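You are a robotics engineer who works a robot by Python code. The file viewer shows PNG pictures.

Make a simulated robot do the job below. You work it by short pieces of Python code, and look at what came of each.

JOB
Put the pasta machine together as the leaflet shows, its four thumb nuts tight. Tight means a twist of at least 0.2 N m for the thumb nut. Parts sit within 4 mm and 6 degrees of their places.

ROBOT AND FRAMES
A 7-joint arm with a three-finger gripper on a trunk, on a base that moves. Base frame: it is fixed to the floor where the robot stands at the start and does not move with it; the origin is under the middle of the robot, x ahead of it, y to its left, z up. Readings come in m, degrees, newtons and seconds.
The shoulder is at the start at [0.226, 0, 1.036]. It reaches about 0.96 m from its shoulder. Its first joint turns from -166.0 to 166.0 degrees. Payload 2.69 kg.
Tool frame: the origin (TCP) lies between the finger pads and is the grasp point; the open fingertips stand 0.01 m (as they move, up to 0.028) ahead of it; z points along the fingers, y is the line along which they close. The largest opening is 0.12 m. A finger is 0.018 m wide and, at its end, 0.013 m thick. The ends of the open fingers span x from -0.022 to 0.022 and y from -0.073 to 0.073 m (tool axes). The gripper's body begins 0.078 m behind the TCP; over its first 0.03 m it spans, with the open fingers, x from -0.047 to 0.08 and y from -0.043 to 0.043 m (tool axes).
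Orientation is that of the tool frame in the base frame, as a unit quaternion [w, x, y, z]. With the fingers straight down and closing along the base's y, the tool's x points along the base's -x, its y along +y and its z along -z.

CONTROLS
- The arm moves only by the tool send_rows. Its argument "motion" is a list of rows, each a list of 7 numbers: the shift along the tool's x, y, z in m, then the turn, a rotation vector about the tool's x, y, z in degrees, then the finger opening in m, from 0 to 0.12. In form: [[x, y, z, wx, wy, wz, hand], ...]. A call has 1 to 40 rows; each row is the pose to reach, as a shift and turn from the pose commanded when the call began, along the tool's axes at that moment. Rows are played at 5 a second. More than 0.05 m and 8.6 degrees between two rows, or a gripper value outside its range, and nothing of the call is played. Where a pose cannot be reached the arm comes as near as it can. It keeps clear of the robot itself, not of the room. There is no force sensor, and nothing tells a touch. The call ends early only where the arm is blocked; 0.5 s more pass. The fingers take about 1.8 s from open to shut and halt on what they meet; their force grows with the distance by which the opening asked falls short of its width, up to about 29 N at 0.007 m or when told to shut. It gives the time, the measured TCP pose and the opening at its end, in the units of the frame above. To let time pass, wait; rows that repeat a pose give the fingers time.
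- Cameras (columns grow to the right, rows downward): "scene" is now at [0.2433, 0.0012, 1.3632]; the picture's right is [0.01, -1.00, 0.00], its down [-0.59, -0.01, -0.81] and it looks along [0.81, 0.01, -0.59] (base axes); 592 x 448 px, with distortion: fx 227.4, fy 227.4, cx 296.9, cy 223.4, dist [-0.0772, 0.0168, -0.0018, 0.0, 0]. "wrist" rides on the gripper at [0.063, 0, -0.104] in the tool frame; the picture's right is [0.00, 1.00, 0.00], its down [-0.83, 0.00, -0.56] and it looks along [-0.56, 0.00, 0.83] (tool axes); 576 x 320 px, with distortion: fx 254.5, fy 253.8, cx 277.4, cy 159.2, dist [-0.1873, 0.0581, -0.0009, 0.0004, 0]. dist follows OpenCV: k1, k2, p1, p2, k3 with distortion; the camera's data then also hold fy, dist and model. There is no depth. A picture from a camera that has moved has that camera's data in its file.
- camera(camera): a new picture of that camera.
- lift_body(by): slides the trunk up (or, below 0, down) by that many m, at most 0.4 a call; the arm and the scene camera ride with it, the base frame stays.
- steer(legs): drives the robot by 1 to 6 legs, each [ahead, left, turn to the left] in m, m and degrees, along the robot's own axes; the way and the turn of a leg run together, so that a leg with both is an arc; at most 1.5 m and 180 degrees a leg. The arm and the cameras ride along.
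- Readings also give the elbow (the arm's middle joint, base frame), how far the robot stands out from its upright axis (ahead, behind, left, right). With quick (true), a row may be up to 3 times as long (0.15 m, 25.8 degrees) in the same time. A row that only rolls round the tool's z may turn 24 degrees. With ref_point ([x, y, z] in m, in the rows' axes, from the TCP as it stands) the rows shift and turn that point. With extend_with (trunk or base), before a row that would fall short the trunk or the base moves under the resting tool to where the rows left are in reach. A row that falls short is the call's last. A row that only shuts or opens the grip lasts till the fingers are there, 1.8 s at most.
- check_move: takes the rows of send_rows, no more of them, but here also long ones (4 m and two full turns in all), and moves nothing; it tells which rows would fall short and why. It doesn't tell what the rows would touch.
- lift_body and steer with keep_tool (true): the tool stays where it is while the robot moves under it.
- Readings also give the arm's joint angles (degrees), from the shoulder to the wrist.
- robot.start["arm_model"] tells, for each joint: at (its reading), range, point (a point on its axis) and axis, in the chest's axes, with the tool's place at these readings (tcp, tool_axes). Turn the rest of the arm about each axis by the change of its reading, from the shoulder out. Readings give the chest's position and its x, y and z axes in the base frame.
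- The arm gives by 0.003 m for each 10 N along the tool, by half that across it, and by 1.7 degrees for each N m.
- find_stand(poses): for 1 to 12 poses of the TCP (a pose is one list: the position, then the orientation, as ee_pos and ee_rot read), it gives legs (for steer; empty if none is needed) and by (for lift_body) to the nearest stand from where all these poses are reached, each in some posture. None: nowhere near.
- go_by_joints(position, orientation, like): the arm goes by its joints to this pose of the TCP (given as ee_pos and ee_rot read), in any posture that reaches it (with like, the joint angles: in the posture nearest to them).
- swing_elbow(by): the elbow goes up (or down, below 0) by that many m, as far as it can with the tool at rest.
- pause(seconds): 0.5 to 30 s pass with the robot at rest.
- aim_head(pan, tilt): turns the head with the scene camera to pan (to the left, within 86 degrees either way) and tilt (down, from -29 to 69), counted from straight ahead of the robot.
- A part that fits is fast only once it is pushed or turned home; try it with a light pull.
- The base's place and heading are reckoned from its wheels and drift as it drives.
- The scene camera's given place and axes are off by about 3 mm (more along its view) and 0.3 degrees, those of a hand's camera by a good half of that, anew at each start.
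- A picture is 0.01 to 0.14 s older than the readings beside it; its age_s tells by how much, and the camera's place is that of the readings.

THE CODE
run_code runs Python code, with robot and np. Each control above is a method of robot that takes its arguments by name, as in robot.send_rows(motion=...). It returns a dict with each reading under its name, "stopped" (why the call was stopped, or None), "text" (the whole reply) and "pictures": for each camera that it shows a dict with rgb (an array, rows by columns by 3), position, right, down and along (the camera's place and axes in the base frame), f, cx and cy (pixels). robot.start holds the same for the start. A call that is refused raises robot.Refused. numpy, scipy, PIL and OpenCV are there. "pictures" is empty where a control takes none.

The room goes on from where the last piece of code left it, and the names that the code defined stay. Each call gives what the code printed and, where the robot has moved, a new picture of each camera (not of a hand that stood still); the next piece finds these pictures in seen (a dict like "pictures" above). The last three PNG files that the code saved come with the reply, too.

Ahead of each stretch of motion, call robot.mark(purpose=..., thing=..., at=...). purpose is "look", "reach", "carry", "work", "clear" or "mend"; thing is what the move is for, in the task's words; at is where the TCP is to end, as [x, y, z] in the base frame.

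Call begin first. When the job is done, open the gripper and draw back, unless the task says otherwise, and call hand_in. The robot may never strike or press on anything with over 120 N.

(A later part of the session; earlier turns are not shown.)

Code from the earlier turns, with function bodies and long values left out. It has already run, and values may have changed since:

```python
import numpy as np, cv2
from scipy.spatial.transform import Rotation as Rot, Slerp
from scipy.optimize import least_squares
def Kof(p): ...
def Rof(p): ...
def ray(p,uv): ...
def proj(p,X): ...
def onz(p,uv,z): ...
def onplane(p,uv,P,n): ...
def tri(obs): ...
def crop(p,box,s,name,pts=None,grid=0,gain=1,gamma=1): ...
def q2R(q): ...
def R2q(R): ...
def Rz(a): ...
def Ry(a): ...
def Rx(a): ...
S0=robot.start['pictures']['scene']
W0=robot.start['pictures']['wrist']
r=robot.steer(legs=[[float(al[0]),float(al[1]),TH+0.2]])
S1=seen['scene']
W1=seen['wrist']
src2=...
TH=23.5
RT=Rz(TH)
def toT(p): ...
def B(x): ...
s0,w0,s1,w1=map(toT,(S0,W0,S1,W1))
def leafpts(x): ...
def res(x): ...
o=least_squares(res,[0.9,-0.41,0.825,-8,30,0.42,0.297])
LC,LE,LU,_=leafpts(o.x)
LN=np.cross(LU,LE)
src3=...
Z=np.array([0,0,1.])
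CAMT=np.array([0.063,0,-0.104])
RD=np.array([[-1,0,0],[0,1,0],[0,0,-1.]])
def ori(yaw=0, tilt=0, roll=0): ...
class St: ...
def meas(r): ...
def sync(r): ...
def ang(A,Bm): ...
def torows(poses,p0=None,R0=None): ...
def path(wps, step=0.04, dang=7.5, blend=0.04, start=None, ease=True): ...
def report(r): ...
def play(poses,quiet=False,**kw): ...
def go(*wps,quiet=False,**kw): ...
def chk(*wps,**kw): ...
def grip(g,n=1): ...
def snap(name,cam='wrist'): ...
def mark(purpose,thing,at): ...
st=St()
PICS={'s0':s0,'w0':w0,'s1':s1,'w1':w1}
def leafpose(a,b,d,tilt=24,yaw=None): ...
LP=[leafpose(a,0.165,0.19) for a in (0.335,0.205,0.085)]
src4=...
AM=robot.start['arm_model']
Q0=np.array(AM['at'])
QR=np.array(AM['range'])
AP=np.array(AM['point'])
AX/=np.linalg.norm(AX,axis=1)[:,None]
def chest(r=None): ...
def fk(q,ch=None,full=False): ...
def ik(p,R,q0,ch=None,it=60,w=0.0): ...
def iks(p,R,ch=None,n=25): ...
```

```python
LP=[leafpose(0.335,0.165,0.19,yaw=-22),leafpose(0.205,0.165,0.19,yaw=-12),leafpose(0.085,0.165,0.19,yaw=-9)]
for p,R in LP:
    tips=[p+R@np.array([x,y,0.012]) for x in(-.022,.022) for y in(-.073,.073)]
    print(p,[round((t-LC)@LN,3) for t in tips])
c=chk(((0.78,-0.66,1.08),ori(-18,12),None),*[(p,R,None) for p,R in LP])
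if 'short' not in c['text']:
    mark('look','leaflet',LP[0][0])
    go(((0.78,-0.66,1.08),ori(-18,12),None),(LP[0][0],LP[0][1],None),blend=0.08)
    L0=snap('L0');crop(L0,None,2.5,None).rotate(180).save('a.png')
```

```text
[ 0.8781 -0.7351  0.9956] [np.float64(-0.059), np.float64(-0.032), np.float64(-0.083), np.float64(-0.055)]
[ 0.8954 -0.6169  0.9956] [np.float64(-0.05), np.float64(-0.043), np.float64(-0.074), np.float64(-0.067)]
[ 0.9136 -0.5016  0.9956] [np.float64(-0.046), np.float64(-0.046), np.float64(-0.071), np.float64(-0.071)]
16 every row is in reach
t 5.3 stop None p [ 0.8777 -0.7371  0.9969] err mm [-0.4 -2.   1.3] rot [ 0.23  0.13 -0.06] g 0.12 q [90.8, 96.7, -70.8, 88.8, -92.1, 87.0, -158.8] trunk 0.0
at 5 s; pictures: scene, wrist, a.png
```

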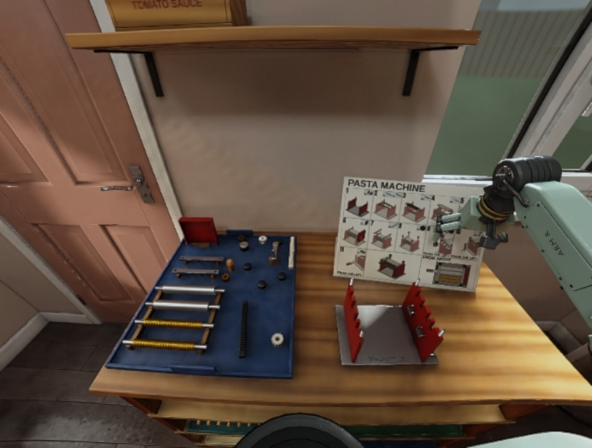

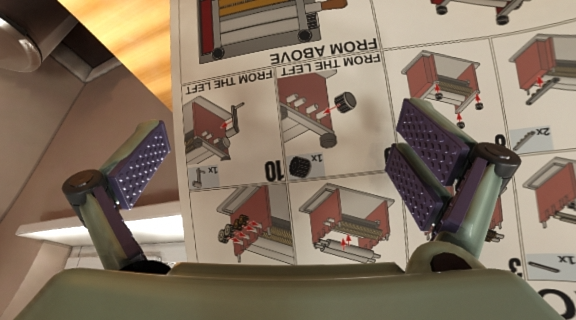

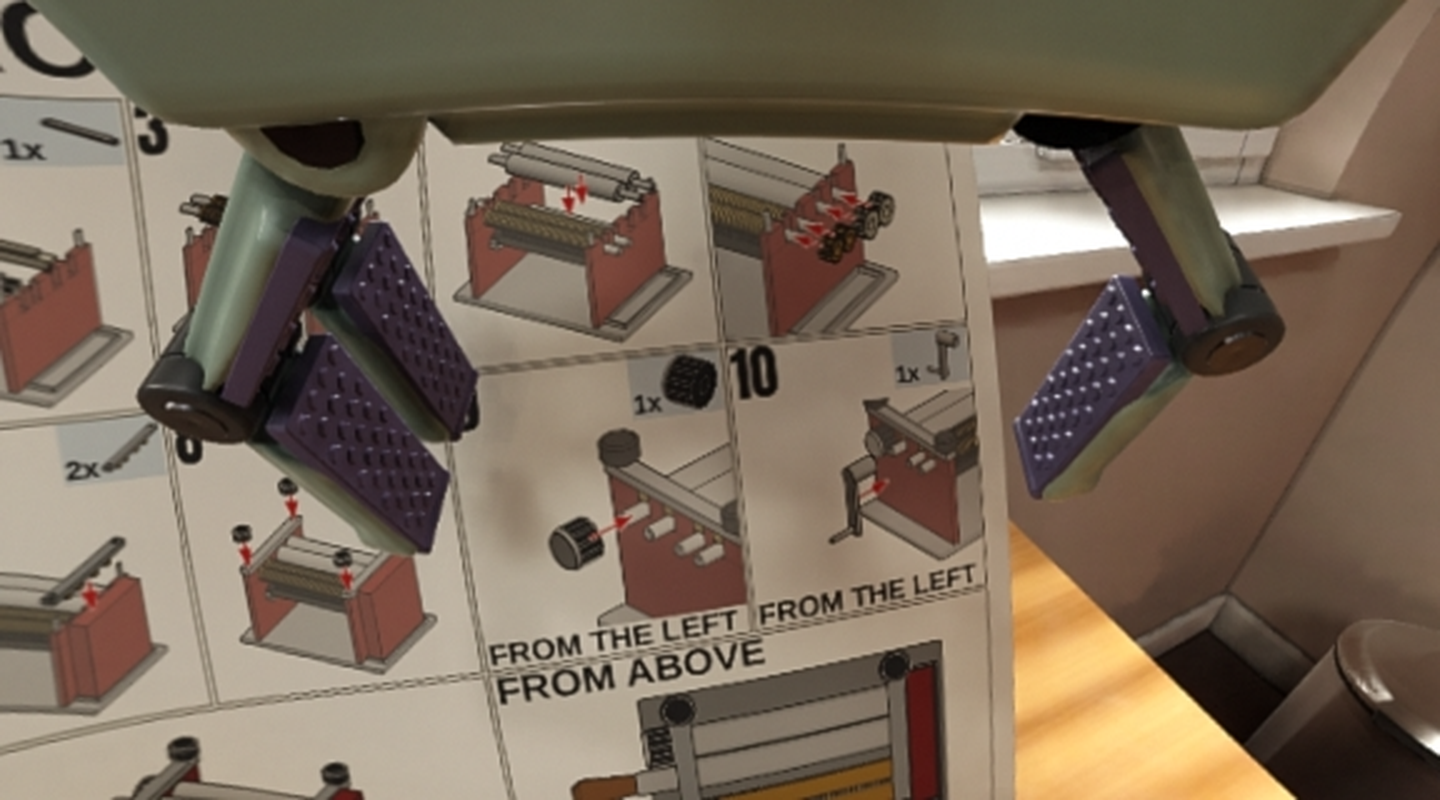

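```python
crop(L0,(175,170,410,270),6,None).rotate(180).save('a.png')
crop(L0,(175,0,410,190),6,None).rotate(180).save('b.png')
s2=snap('s2','scene');crop(s2,(325,170,490,375),6,'c.png',grid=20)
print(L0['tcp']-st.p)
```

```text
[-0.0004 -0.002   0.0013]
at 5 s; pictures: a.png, b.png, c.png
```

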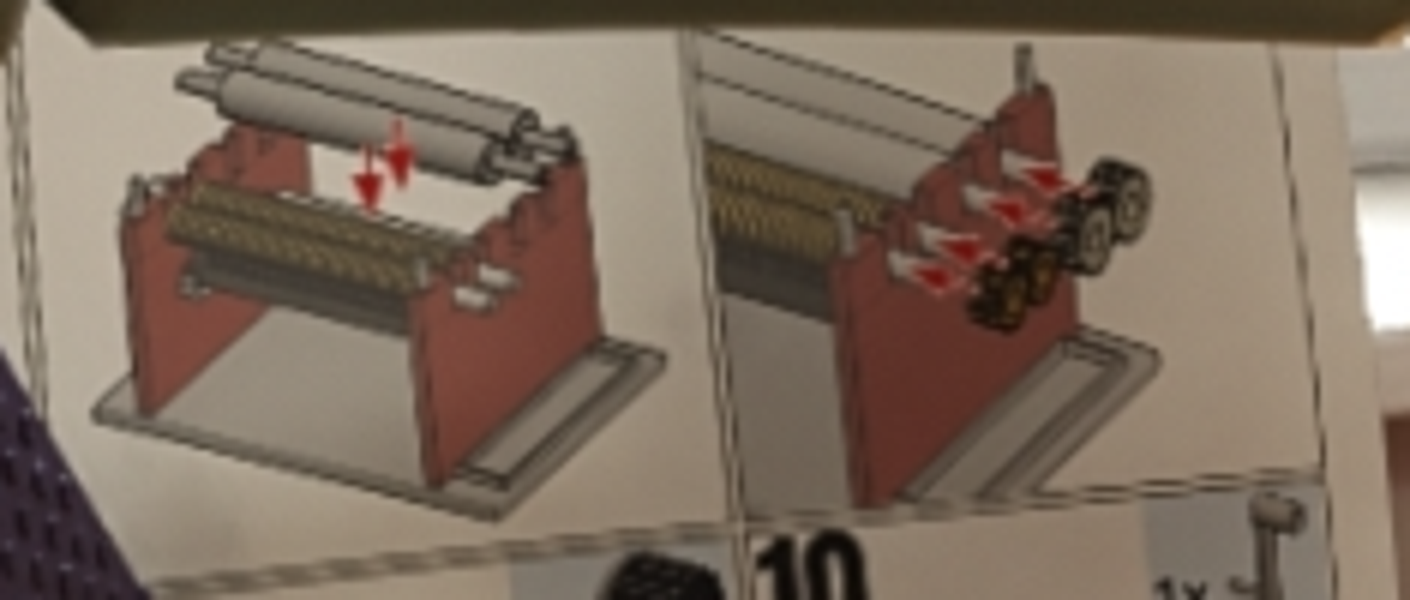

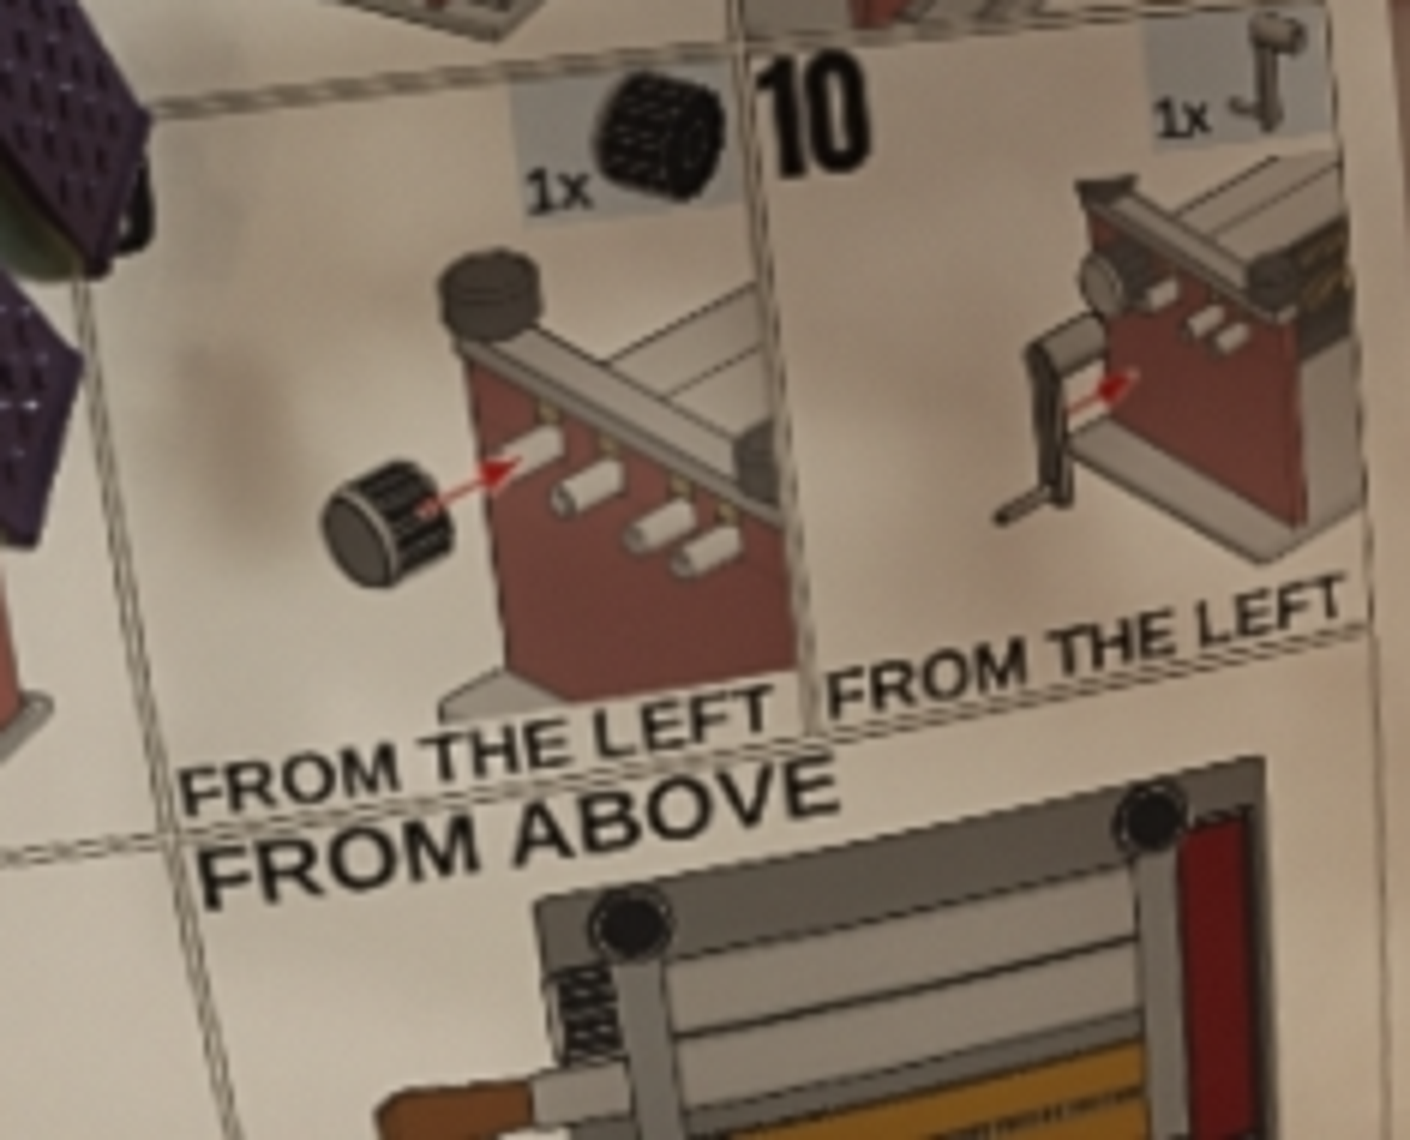

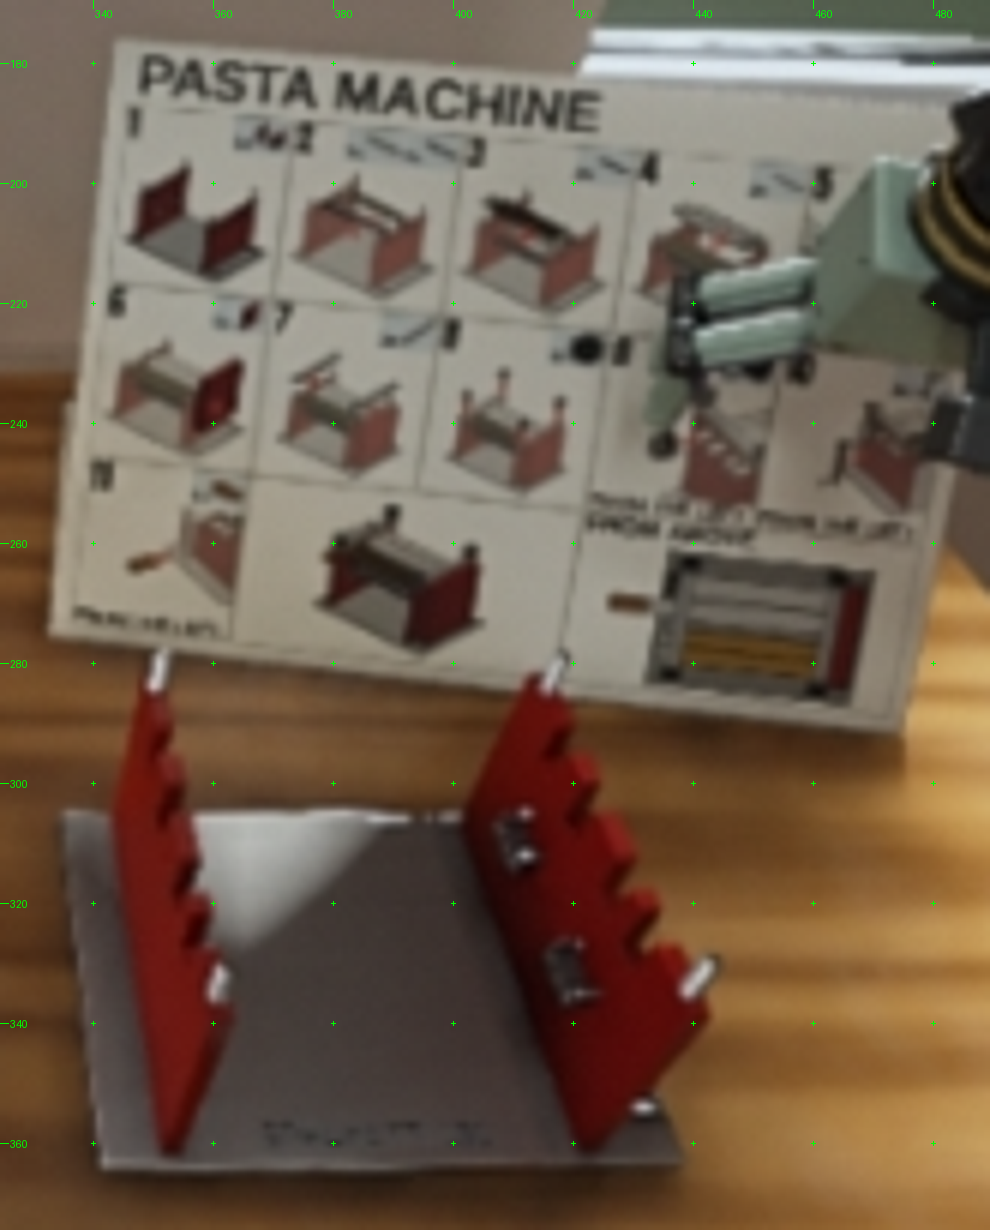

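```python
p,R=leafpose(0.125,0.185,0.18,yaw=-9)
print([round((p+R@np.array([x,y,0.012])-LC)@LN,3) for x in(-.022,.022) for y in(-.073,.073)])
mark('look','leaflet',p)
go((p,R,None))
L1=snap('L1')
crop(L1,(165,140,410,270),6,None).rotate(180).save('a.png')
crop(L1,(165,0,470,150),5,None).rotate(180).save('b.png')
```

```text
[np.float64(-0.036), np.float64(-0.036), np.float64(-0.061), np.float64(-0.061)]
t 7.0 stop None p [ 0.9269 -0.5454  1.0091] err mm [ 0.5 -1.4  2. ] rot [0.08 0.11 0.2 ] g 0.12 q [80.7, 100.0, -69.7, 103.3, -88.6, 87.2, -146.1] trunk 0.0
at 7 s; pictures: scene, wrist, a.png, b.png
```

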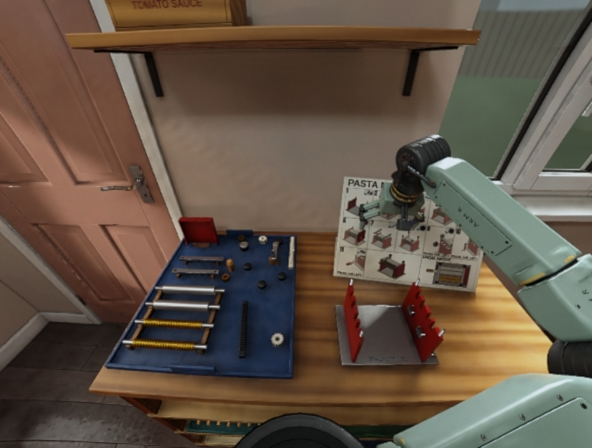

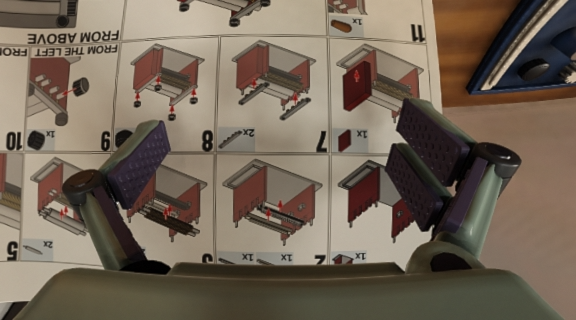

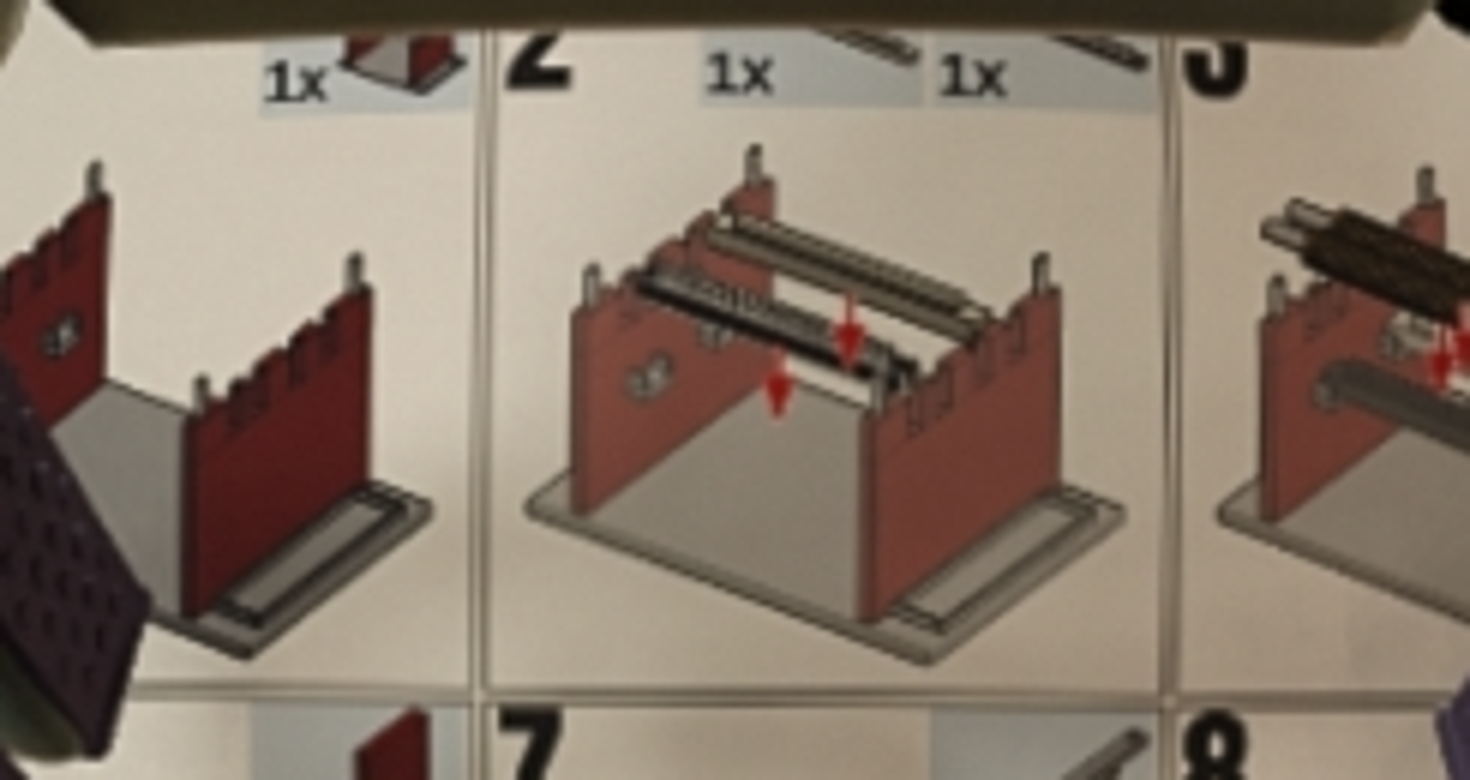

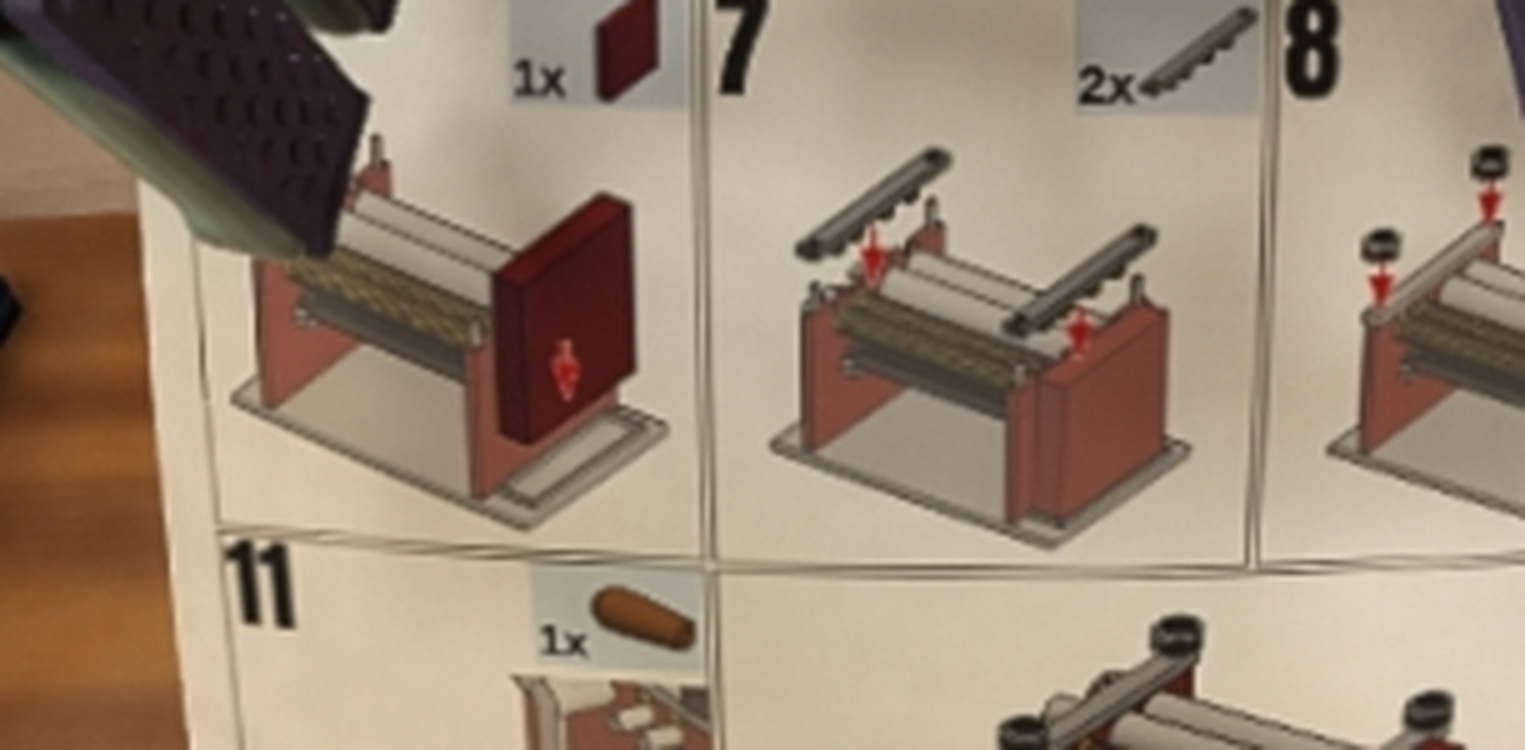

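```python
s3=snap('s3','scene')
for n,uv,z in [('comb near',(242,355),.835),('comb far',(245,301),.835),('scr near',(290.3,267.5),.835),('scr far',(292,236.5),.835),('cut1 L',(122.5,341.5),.85),('cut1 R',(206.5,346.5),.85),('cut2 L',(134.5,321),.85),('cut2 R',(213.5,325),.85),
 ('rol1 L',(145,303),.85),('rol1 R',(219,306.3),.85),('rol2 L',(155,287.3),.85),('rol2 R',(224,290.3),.85),('wg1',(277,338.5),.838),('wg2',(262.3,238),.838),('bg1',(225,276),.838),('bg2',(241,237.5),.838),('knob',(243.7,244),.85),('handle',(229.5,261),.87),
 ('n1',(247,265.3),.838),('n2',(261.7,283.3),.838),('n3',(281.5,275),.838),('n4',(279,240),.838),('bar1 a',(174.5,270),.85),('bar1 b',(214.7,271),.85),('bar2 a',(182,257),.85),('bar2 b',(220,258),.85),('cover',(196,219),.94),('crank a',(275,243),.85),('crank b',(273.3,258),.85)]:
    print(n,onz(s3,uv,z))
for k in('L0','L1'):
    p=PICS[k];Rc=Rof(p);print(k,p['cmd'][1].T@(p['position']-p['cmd'][0]),p['Rt'].T@(p['position']-p['tcp']));print(Rc@p['cmd'][1]);print(Rc@p['Rt'])
```

```text
comb near [ 0.6603 -0.1844  0.835 ]
comb far [ 0.8023 -0.1644  0.835 ]
scr near [ 0.9272 -0.2824  0.835 ]
scr far [ 1.079  -0.2828  0.835 ]
cut1 L [0.6696 0.0965 0.85  ]
cut1 R [ 0.6693 -0.1045  0.85  ]
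cut2 L [0.7219 0.0973 0.85  ]
cut2 R [ 0.7216 -0.1051  0.85  ]
rol1 L [0.7744 0.0983 0.85  ]
rol1 R [ 0.7738 -0.1041  0.85  ]
rol2 L [0.8266 0.0969 0.85  ]
rol2 R [ 0.8245 -0.1038  0.85  ]
wg1 [ 0.6992 -0.2598  0.838 ]
wg2 [ 1.0651 -0.1763  0.838 ]
bg1 [ 0.8856 -0.0881  0.838 ]
bg2 [ 1.0664 -0.0986  0.838 ]
knob [ 1.0177 -0.12    0.85  ]
handle [ 0.9171 -0.0999  0.87  ]
n1 [ 0.9309 -0.1463  0.838 ]
n2 [ 0.8613 -0.2022  0.838 ]
n3 [ 0.8937 -0.2573  0.838 ]
n4 [ 1.0551 -0.2373  0.838 ]
bar1 a [0.8933 0.0688 0.85  ]
bar1 b [ 0.8938 -0.0568  0.85  ]
bar2 a [0.9495 0.0687 0.85  ]
bar2 b [ 0.9488 -0.0574  0.85  ]
cover [1.0356 0.0298 0.94  ]
crank a [ 1.025  -0.2266  0.85  ]
crank b [ 0.9528 -0.2278  0.85  ]
L0 [ 0.0635 -0.0009 -0.1031] [ 0.0647  0.0012 -0.1019]
[[ 0.0029  1.     -0.0001]
 [-0.8335  0.0023 -0.5525]
 [-0.5525  0.0017  0.8335]]
[[ 0.005   1.      0.0021]
 [-0.8315  0.0053 -0.5555]
 [-0.5555  0.001   0.8315]]
L1 [ 0.0626 -0.0006 -0.1041] [ 0.0643  0.001  -0.1024]
[[ 0.0052  1.     -0.0019]
 [-0.8325  0.0033 -0.5539]
 [-0.5539  0.0044  0.8326]]
[[ 0.0024  1.      0.0006]
 [-0.8313  0.0023 -0.5558]
 [-0.5558  0.0009  0.8313]]
at 7 s; pictures: none, as the robot has not moved
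```

```python
R=ori(0,-5);p=np.array([0.615,-0.49,1.125])-R@CAMT;print(p)
mark('reach','black comb',(0.73,-0.175,0.85))
go(((0.80,-0.52,1.04),ori(-4,8),None),(p,R,None),blend=0.08)
M0=snap('M0');crop(M0,(150,10,420,260),5,'a.png',grid=20)
```

```text
[ 0.6687 -0.49    1.0159]
t 9.1 stop None p [ 0.6681 -0.4918  1.0172] err mm [-0.6 -1.8  1.3] rot [ 0.08 -0.1  -0.16] g 0.12 q [101.7, 105.2, -59.4, 126.4, -56.0, 107.9, -146.3] trunk 0.0
at 9 s; pictures: scene, wrist, a.png
```

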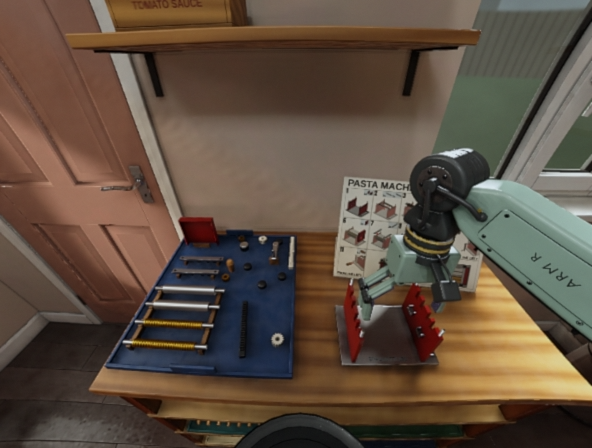

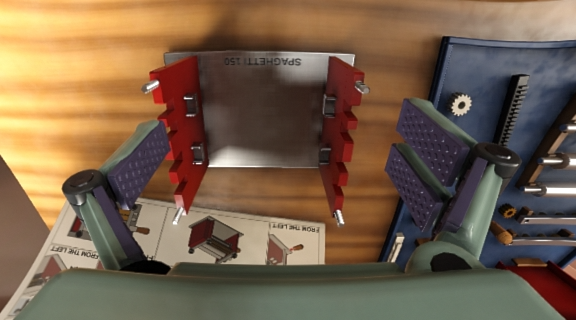

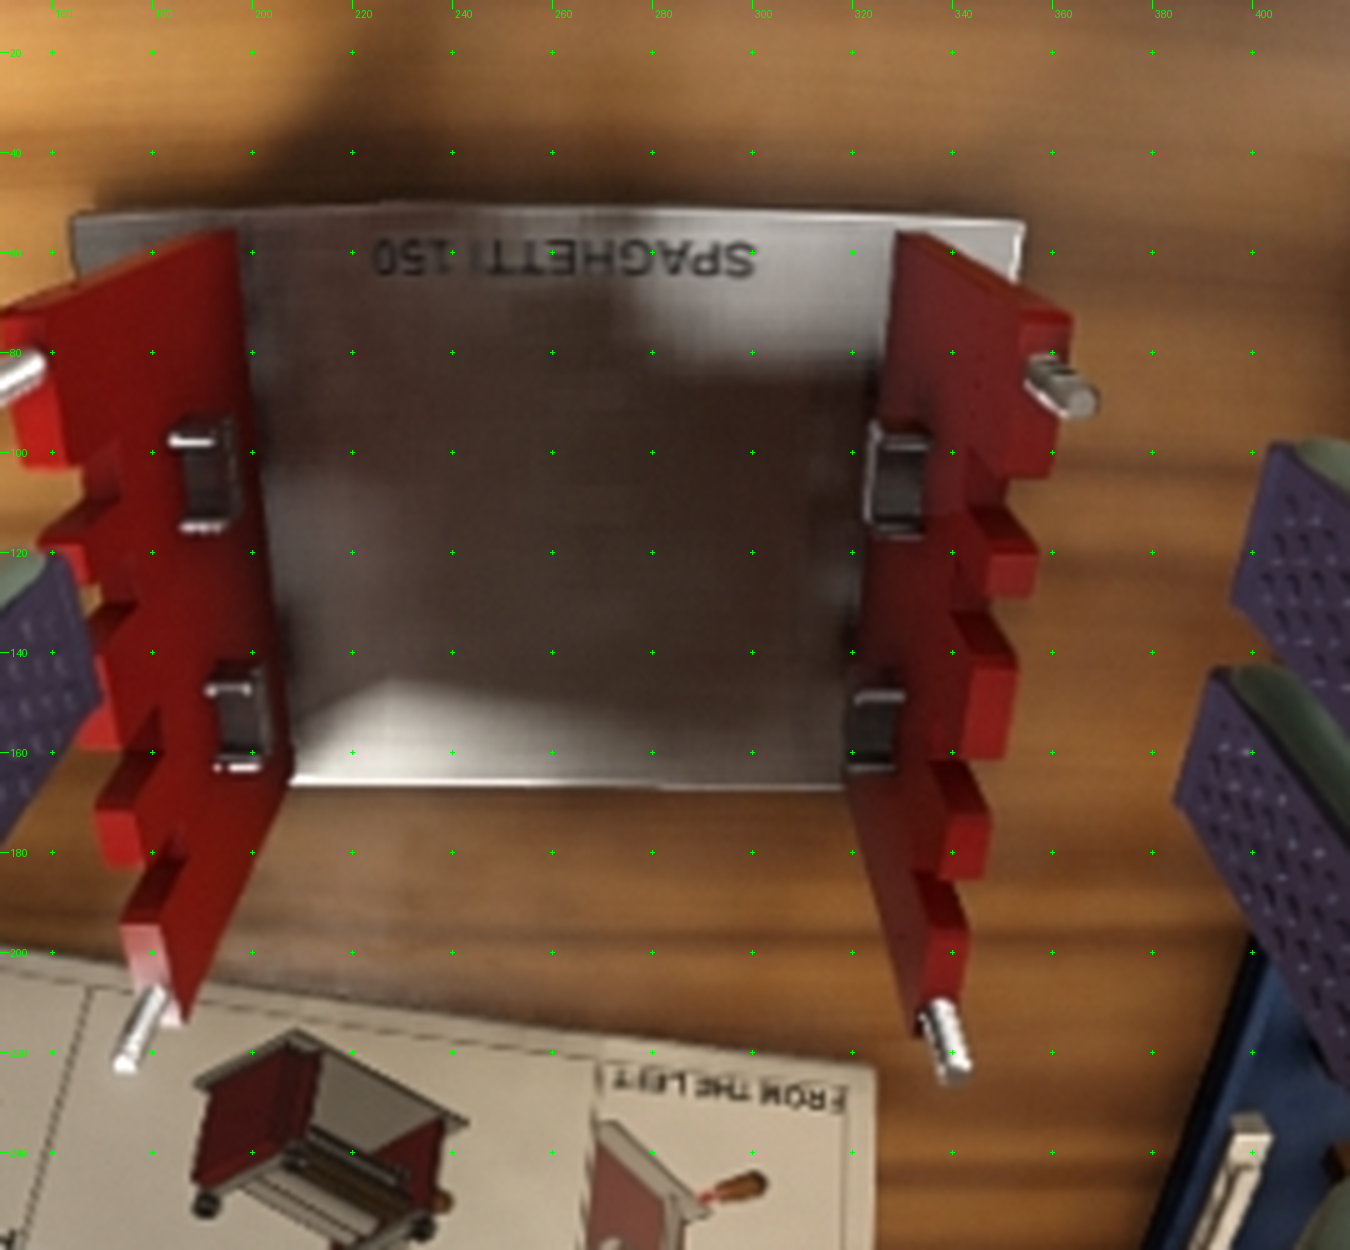

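```python
R=ori(8,0);p=np.array([0.705,-0.178,0.935])
mark('reach','black comb',(0.73,-0.175,0.85))
go(((0.69,-0.33,1.01),ori(4,-2),0.1),(p,R,0.07),blend=0.08)
C0=snap('C0');crop(C0,(150,0,420,270),5,'a.png',grid=20,gamma=0.7)
crop(M0,(380,20,576,270),5,'b.png',grid=20,gamma=0.7)
```

```text
t 11.6 stop None p [ 0.7062 -0.1781  0.9367] err mm [ 1.2 -0.1  1.7] rot [ 0.02  0.11 -0.29] g 0.0702 q [47.4, 106.8, -71.4, 134.9, -64.9, 90.6, -97.2] trunk 0.0
at 12 s; pictures: scene, wrist, a.png, b.png
```

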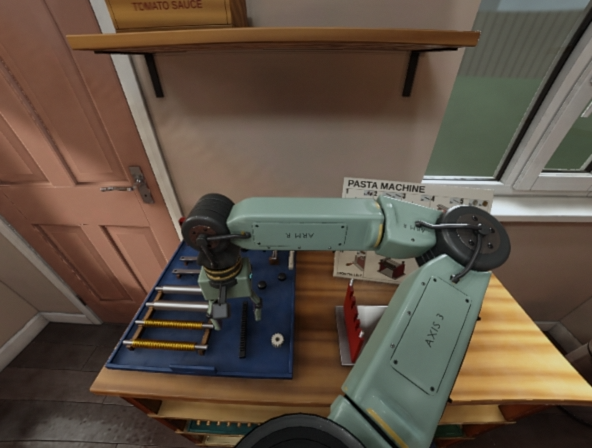

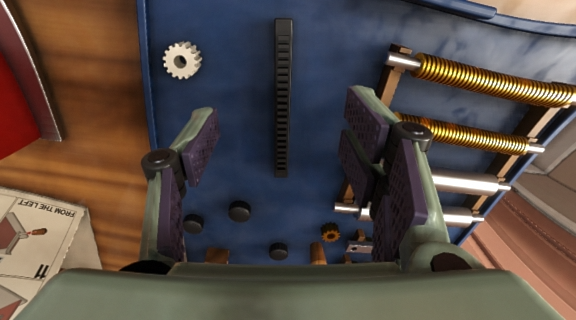

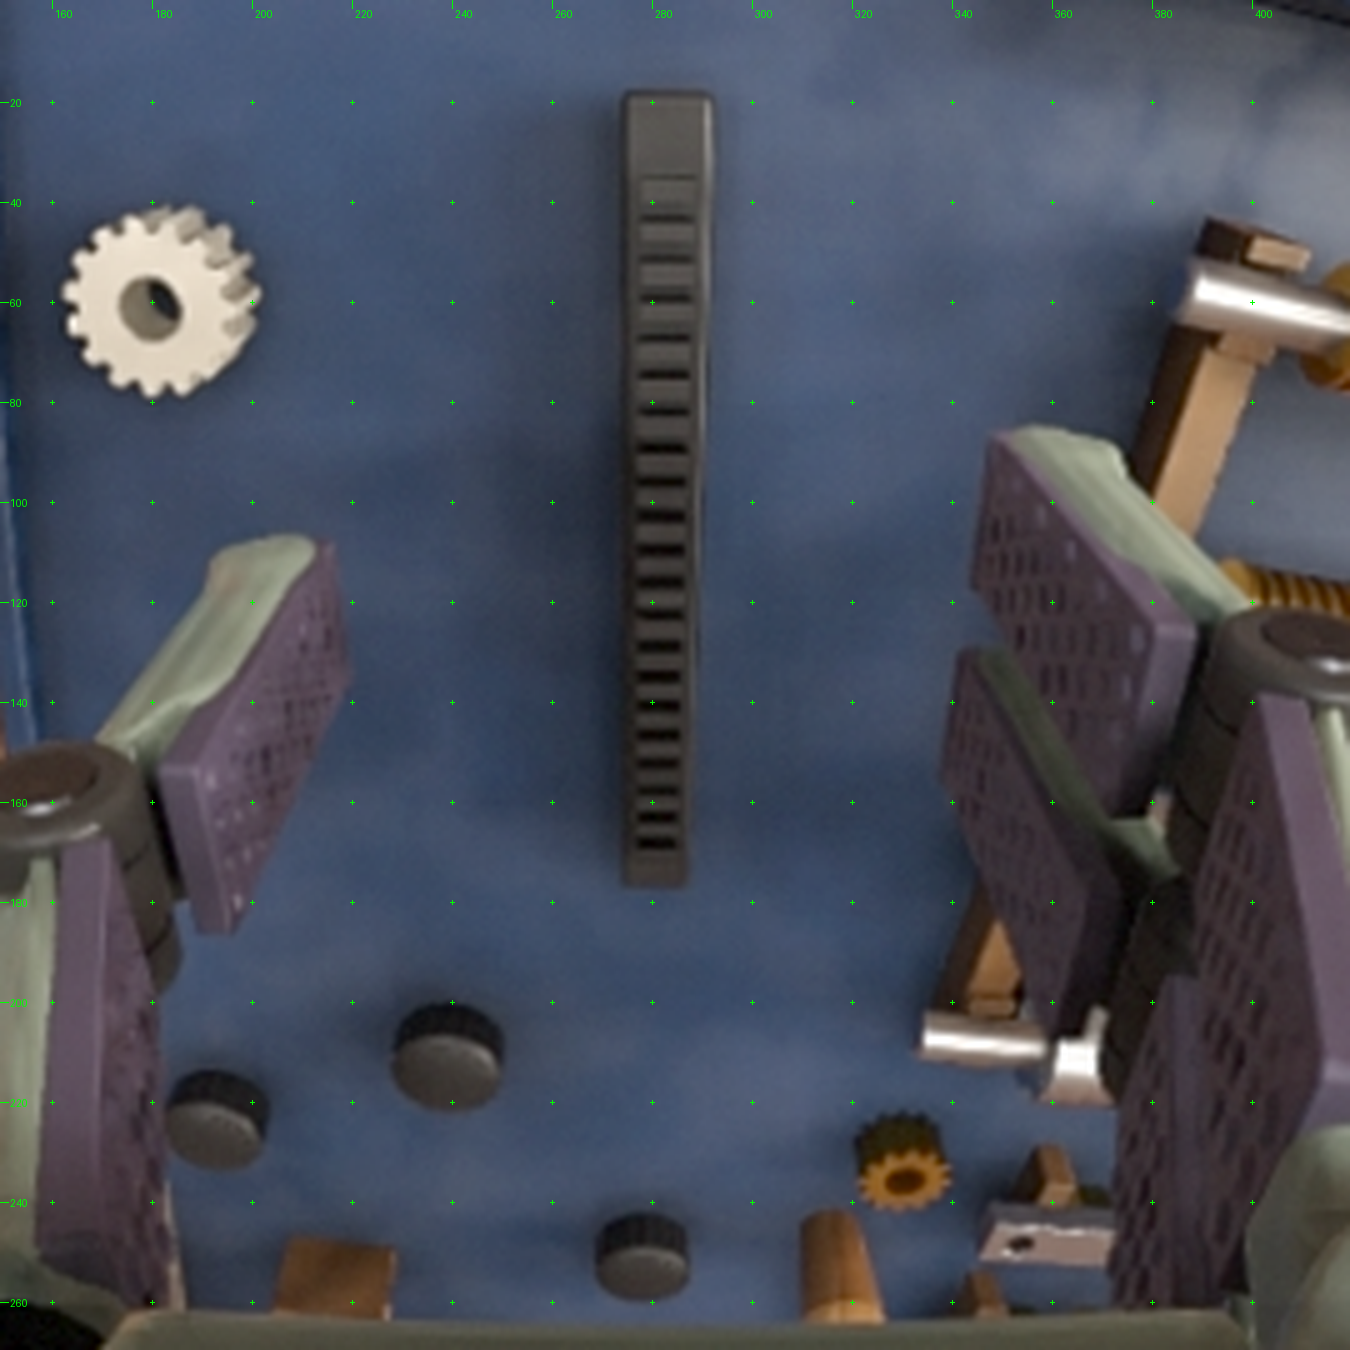

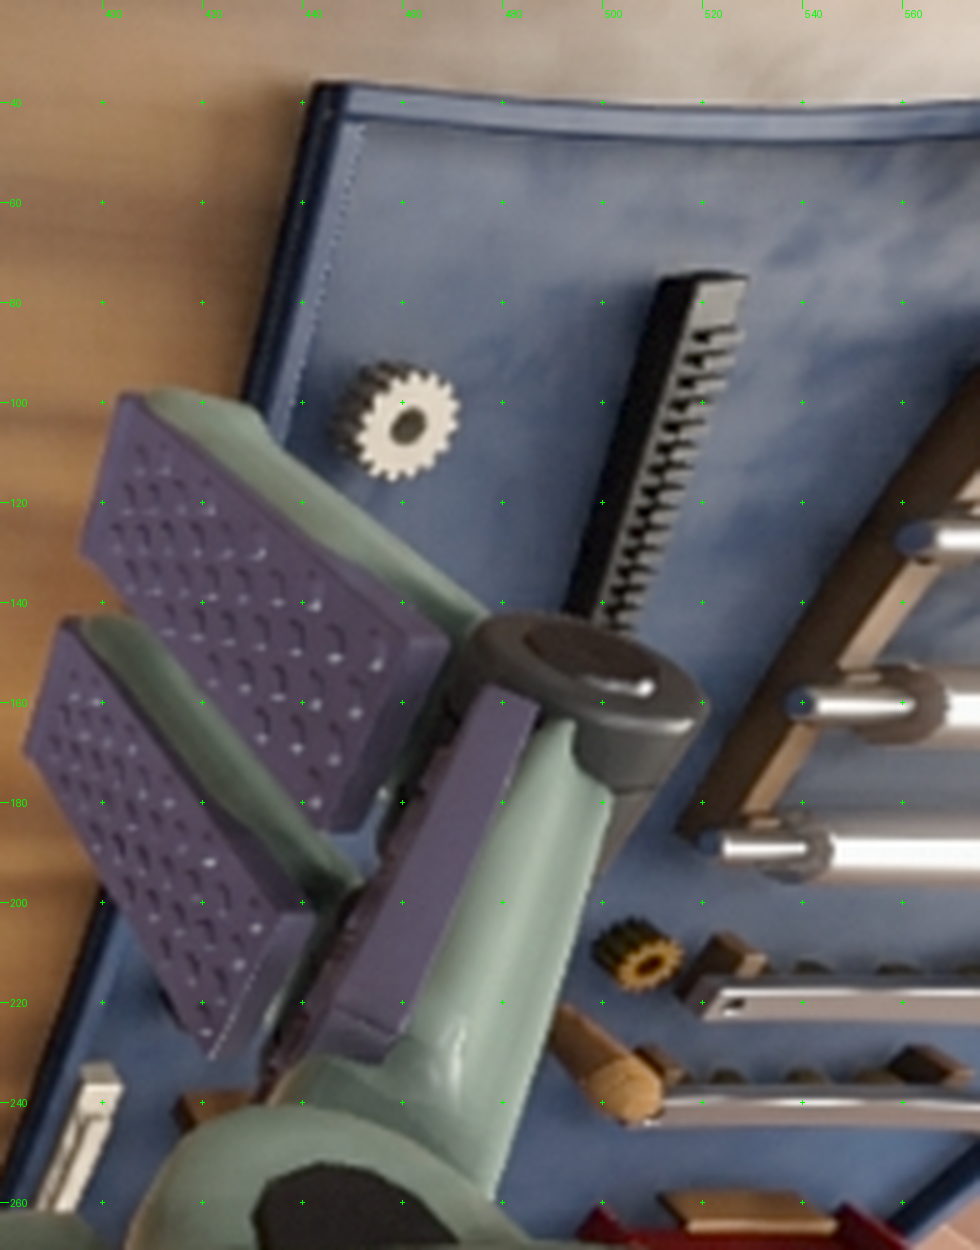

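```python
for n,a,b,c in [('wg',(461,104.7),(179.7,61),(277,338.5)),('bg',(509.3,212.3),(330.3,235.7),(225.2,276)),('hole',(526.3,220.2),(353.7,248.3),(214.7,271)),('comb c1',(518.5,75.3),(274.3,18.7),None),('comb c2',(529,75.7),(291.5,18.7),None),('cut1 R',(563,127.5),(386.5,57.5),(206.5,346.5))]:
    X,e=tri([(M0,a),(C0,b)]);print(n,X,e, None if c is None else proj(s3,X)[0]-c)
def camtool(p):
    q=dict(p);q['position']=CAMT.copy();q['right']=np.array([0,1,0.]);q['down']=np.array([-0.8313,0,-0.5558]);q['along']=np.array([-0.5558,0,0.8313]);return q
ct=camtool(C0)
for g,pts in [(0.12,[((403.7,98.3),1),((396,130),1),((393,143),1),((384.5,169.5),1),((163.5,121),-1),((170,149.5),-1)]),(0.07,[((348.3,86.5),1),((343.5,117),1),((342,129.7),1),((337.5,155.5),1),((216,108),-1),((219.5,135.5),-1)])]:
    for uv,s in pts: print(g,onplane(ct,uv,(0,s*g/2,0),np.array([0,1,0.])))
for k in('M0','C0'):
    p=PICS[k];Rc=Rof(p);print(k,p['cmd'][1].T@(p['position']-p['cmd'][0]),p['Rt'].T@(p['position']-p['tcp']));print(Rc@p['cmd'][1]);print(Rc@p['Rt'])
```

```text
wg [ 0.6929 -0.2574  0.8368] [0.483  0.7694] [-1.2388  2.8382]
bg [ 0.879  -0.0862  0.8359] [0.0152 0.0199] [-1.2781  2.1471]
hole [ 0.8921 -0.0525  0.8433] [0.0529 0.0637] [-1.0906  1.908 ]
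comb c1 [ 0.6532 -0.1867  0.8338] [0.2285 0.3489] None
comb c2 [ 0.6522 -0.1743  0.8355] [1.1297 1.667 ] None
cut1 R [ 0.689  -0.1106  0.857 ] [29.0519 36.5231] [ 4.5113 -9.8313]
0.12 [0.0237 0.06   0.007 ]
0.12 [0.0068 0.06   0.0067]
0.12 [-0.0006  0.06    0.0062]
0.12 [-0.0184  0.06    0.0074]
0.12 [ 0.0084 -0.06    0.0139]
0.12 [-0.0088 -0.06    0.0131]
0.07 [0.0251 0.035  0.0174]
0.07 [0.008  0.035  0.0185]
0.07 [0.0008 0.035  0.0179]
0.07 [-0.0167  0.035   0.0191]
0.07 [ 0.0082 -0.035   0.0306]
0.07 [-0.0096 -0.035   0.0304]
M0 [ 0.0631 -0.0013 -0.103 ] [ 0.0623  0.0005 -0.1019]
[[ 0.0033  1.     -0.002 ]
 [-0.8306  0.0017 -0.5569]
 [-0.5569  0.0035  0.8306]]
[[ 0.0061  1.     -0.0005]
 [-0.8315  0.0048 -0.5555]
 [-0.5555  0.0038  0.8315]]
C0 [ 0.0638  0.0002 -0.1048] [ 0.0652  0.0001 -0.103 ]
[[ 0.0006  1.     -0.0037]
 [-0.8343 -0.0016 -0.5512]
 [-0.5512  0.0034  0.8343]]
[[ 0.0056  1.     -0.0032]
 [-0.8333  0.0029 -0.5528]
 [-0.5528  0.0057  0.8333]]
at 12 s; pictures: none, as the robot has not moved
```

```python
a=onz(C0,(283,18.2),0.8345);b=onz(C0,(280.6,176.3),0.8345);print(a,b,np.linalg.norm(a-b),np.degrees(np.arctan2(*(b-a)[[1,0]])),(a+b)/2)
print(onplane(M0,(511.3,75.7),(0.653,-0.1867,0),Rz(8)@np.array([0,1,0.])),onplane(M0,(518.5,75.3),(0.653,-0.1867,0),Rz(8)@np.array([0,1,0.])))
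crop(M0,(440,60,540,130),12,'a.png',grid=10,gamma=0.7)
crop(C0,(155,30,215,90),16,'b.png',grid=10,gamma=0.8)
print(tri([(M0,(416.5,241.5)),(C0,(206.5,247.5))]))
```

```text
[ 0.6516 -0.1804  0.8345] [ 0.7962 -0.1609  0.8345] 0.1458402342613911 7.693163201861006 [ 0.7239 -0.1706  0.8345]
[ 0.6555 -0.1863  0.824 ] [ 0.6534 -0.1866  0.8337]
(array([ 0.9434, -0.2423,  0.8265]), array([1.5651, 1.9931]))
at 12 s; pictures: a.png, b.png
```

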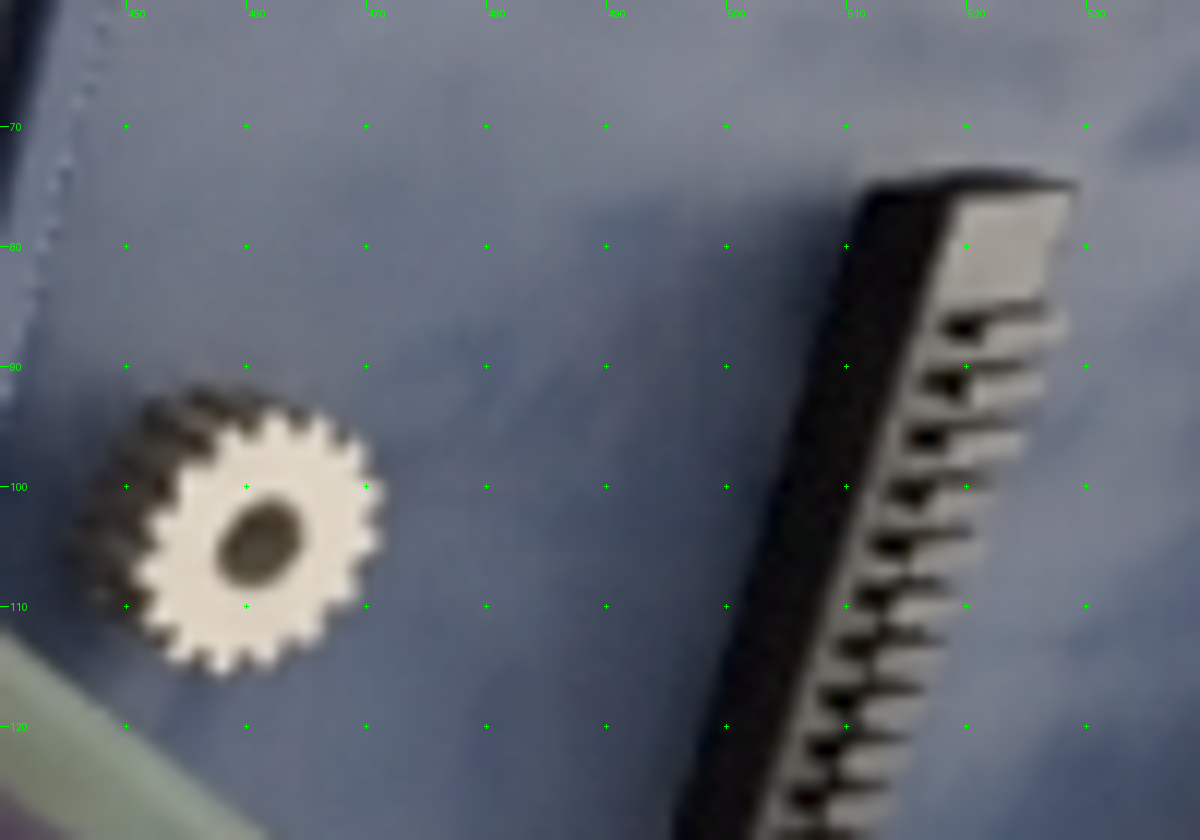

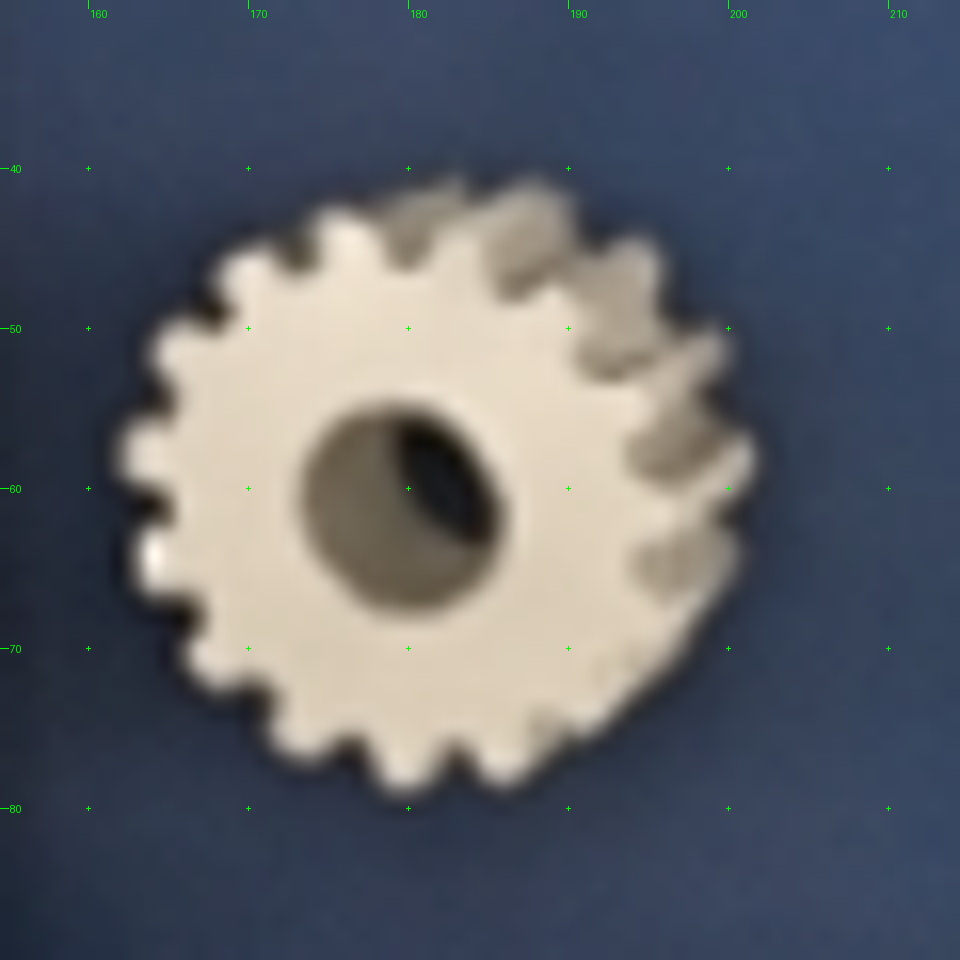

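```python
R=ori(7.7,0);p=np.array([0.7238,-0.1712,0.8545])
mark('reach','black comb',p)
go((p+[0,0,0.03],R,0.042),(p,R,0.036,0.02))
grip(0.0)
C1=snap('C1');crop(C1,(150,0,420,270),4,'a.png',grid=20,gamma=0.7)
```

```text
t 12.8 stop None p [ 0.7253 -0.1721  0.8567] err mm [ 1.5 -0.9  2.2] rot [-0.08  0.24  0.12] g 0.0356 q [44.4, 102.3, -85.0, 135.3, -77.6, 84.8, -96.7] trunk 0.0
t 13.7 stop None p [ 0.7256 -0.1723  0.8566] err mm [ 1.8 -1.1  2.1] rot [-0.08  0.24  0.12] g 0.0142 q [44.4, 102.3, -84.9, 135.4, -77.6, 84.8, -96.7] trunk 0.0
at 14 s; pictures: scene, wrist, a.png
```

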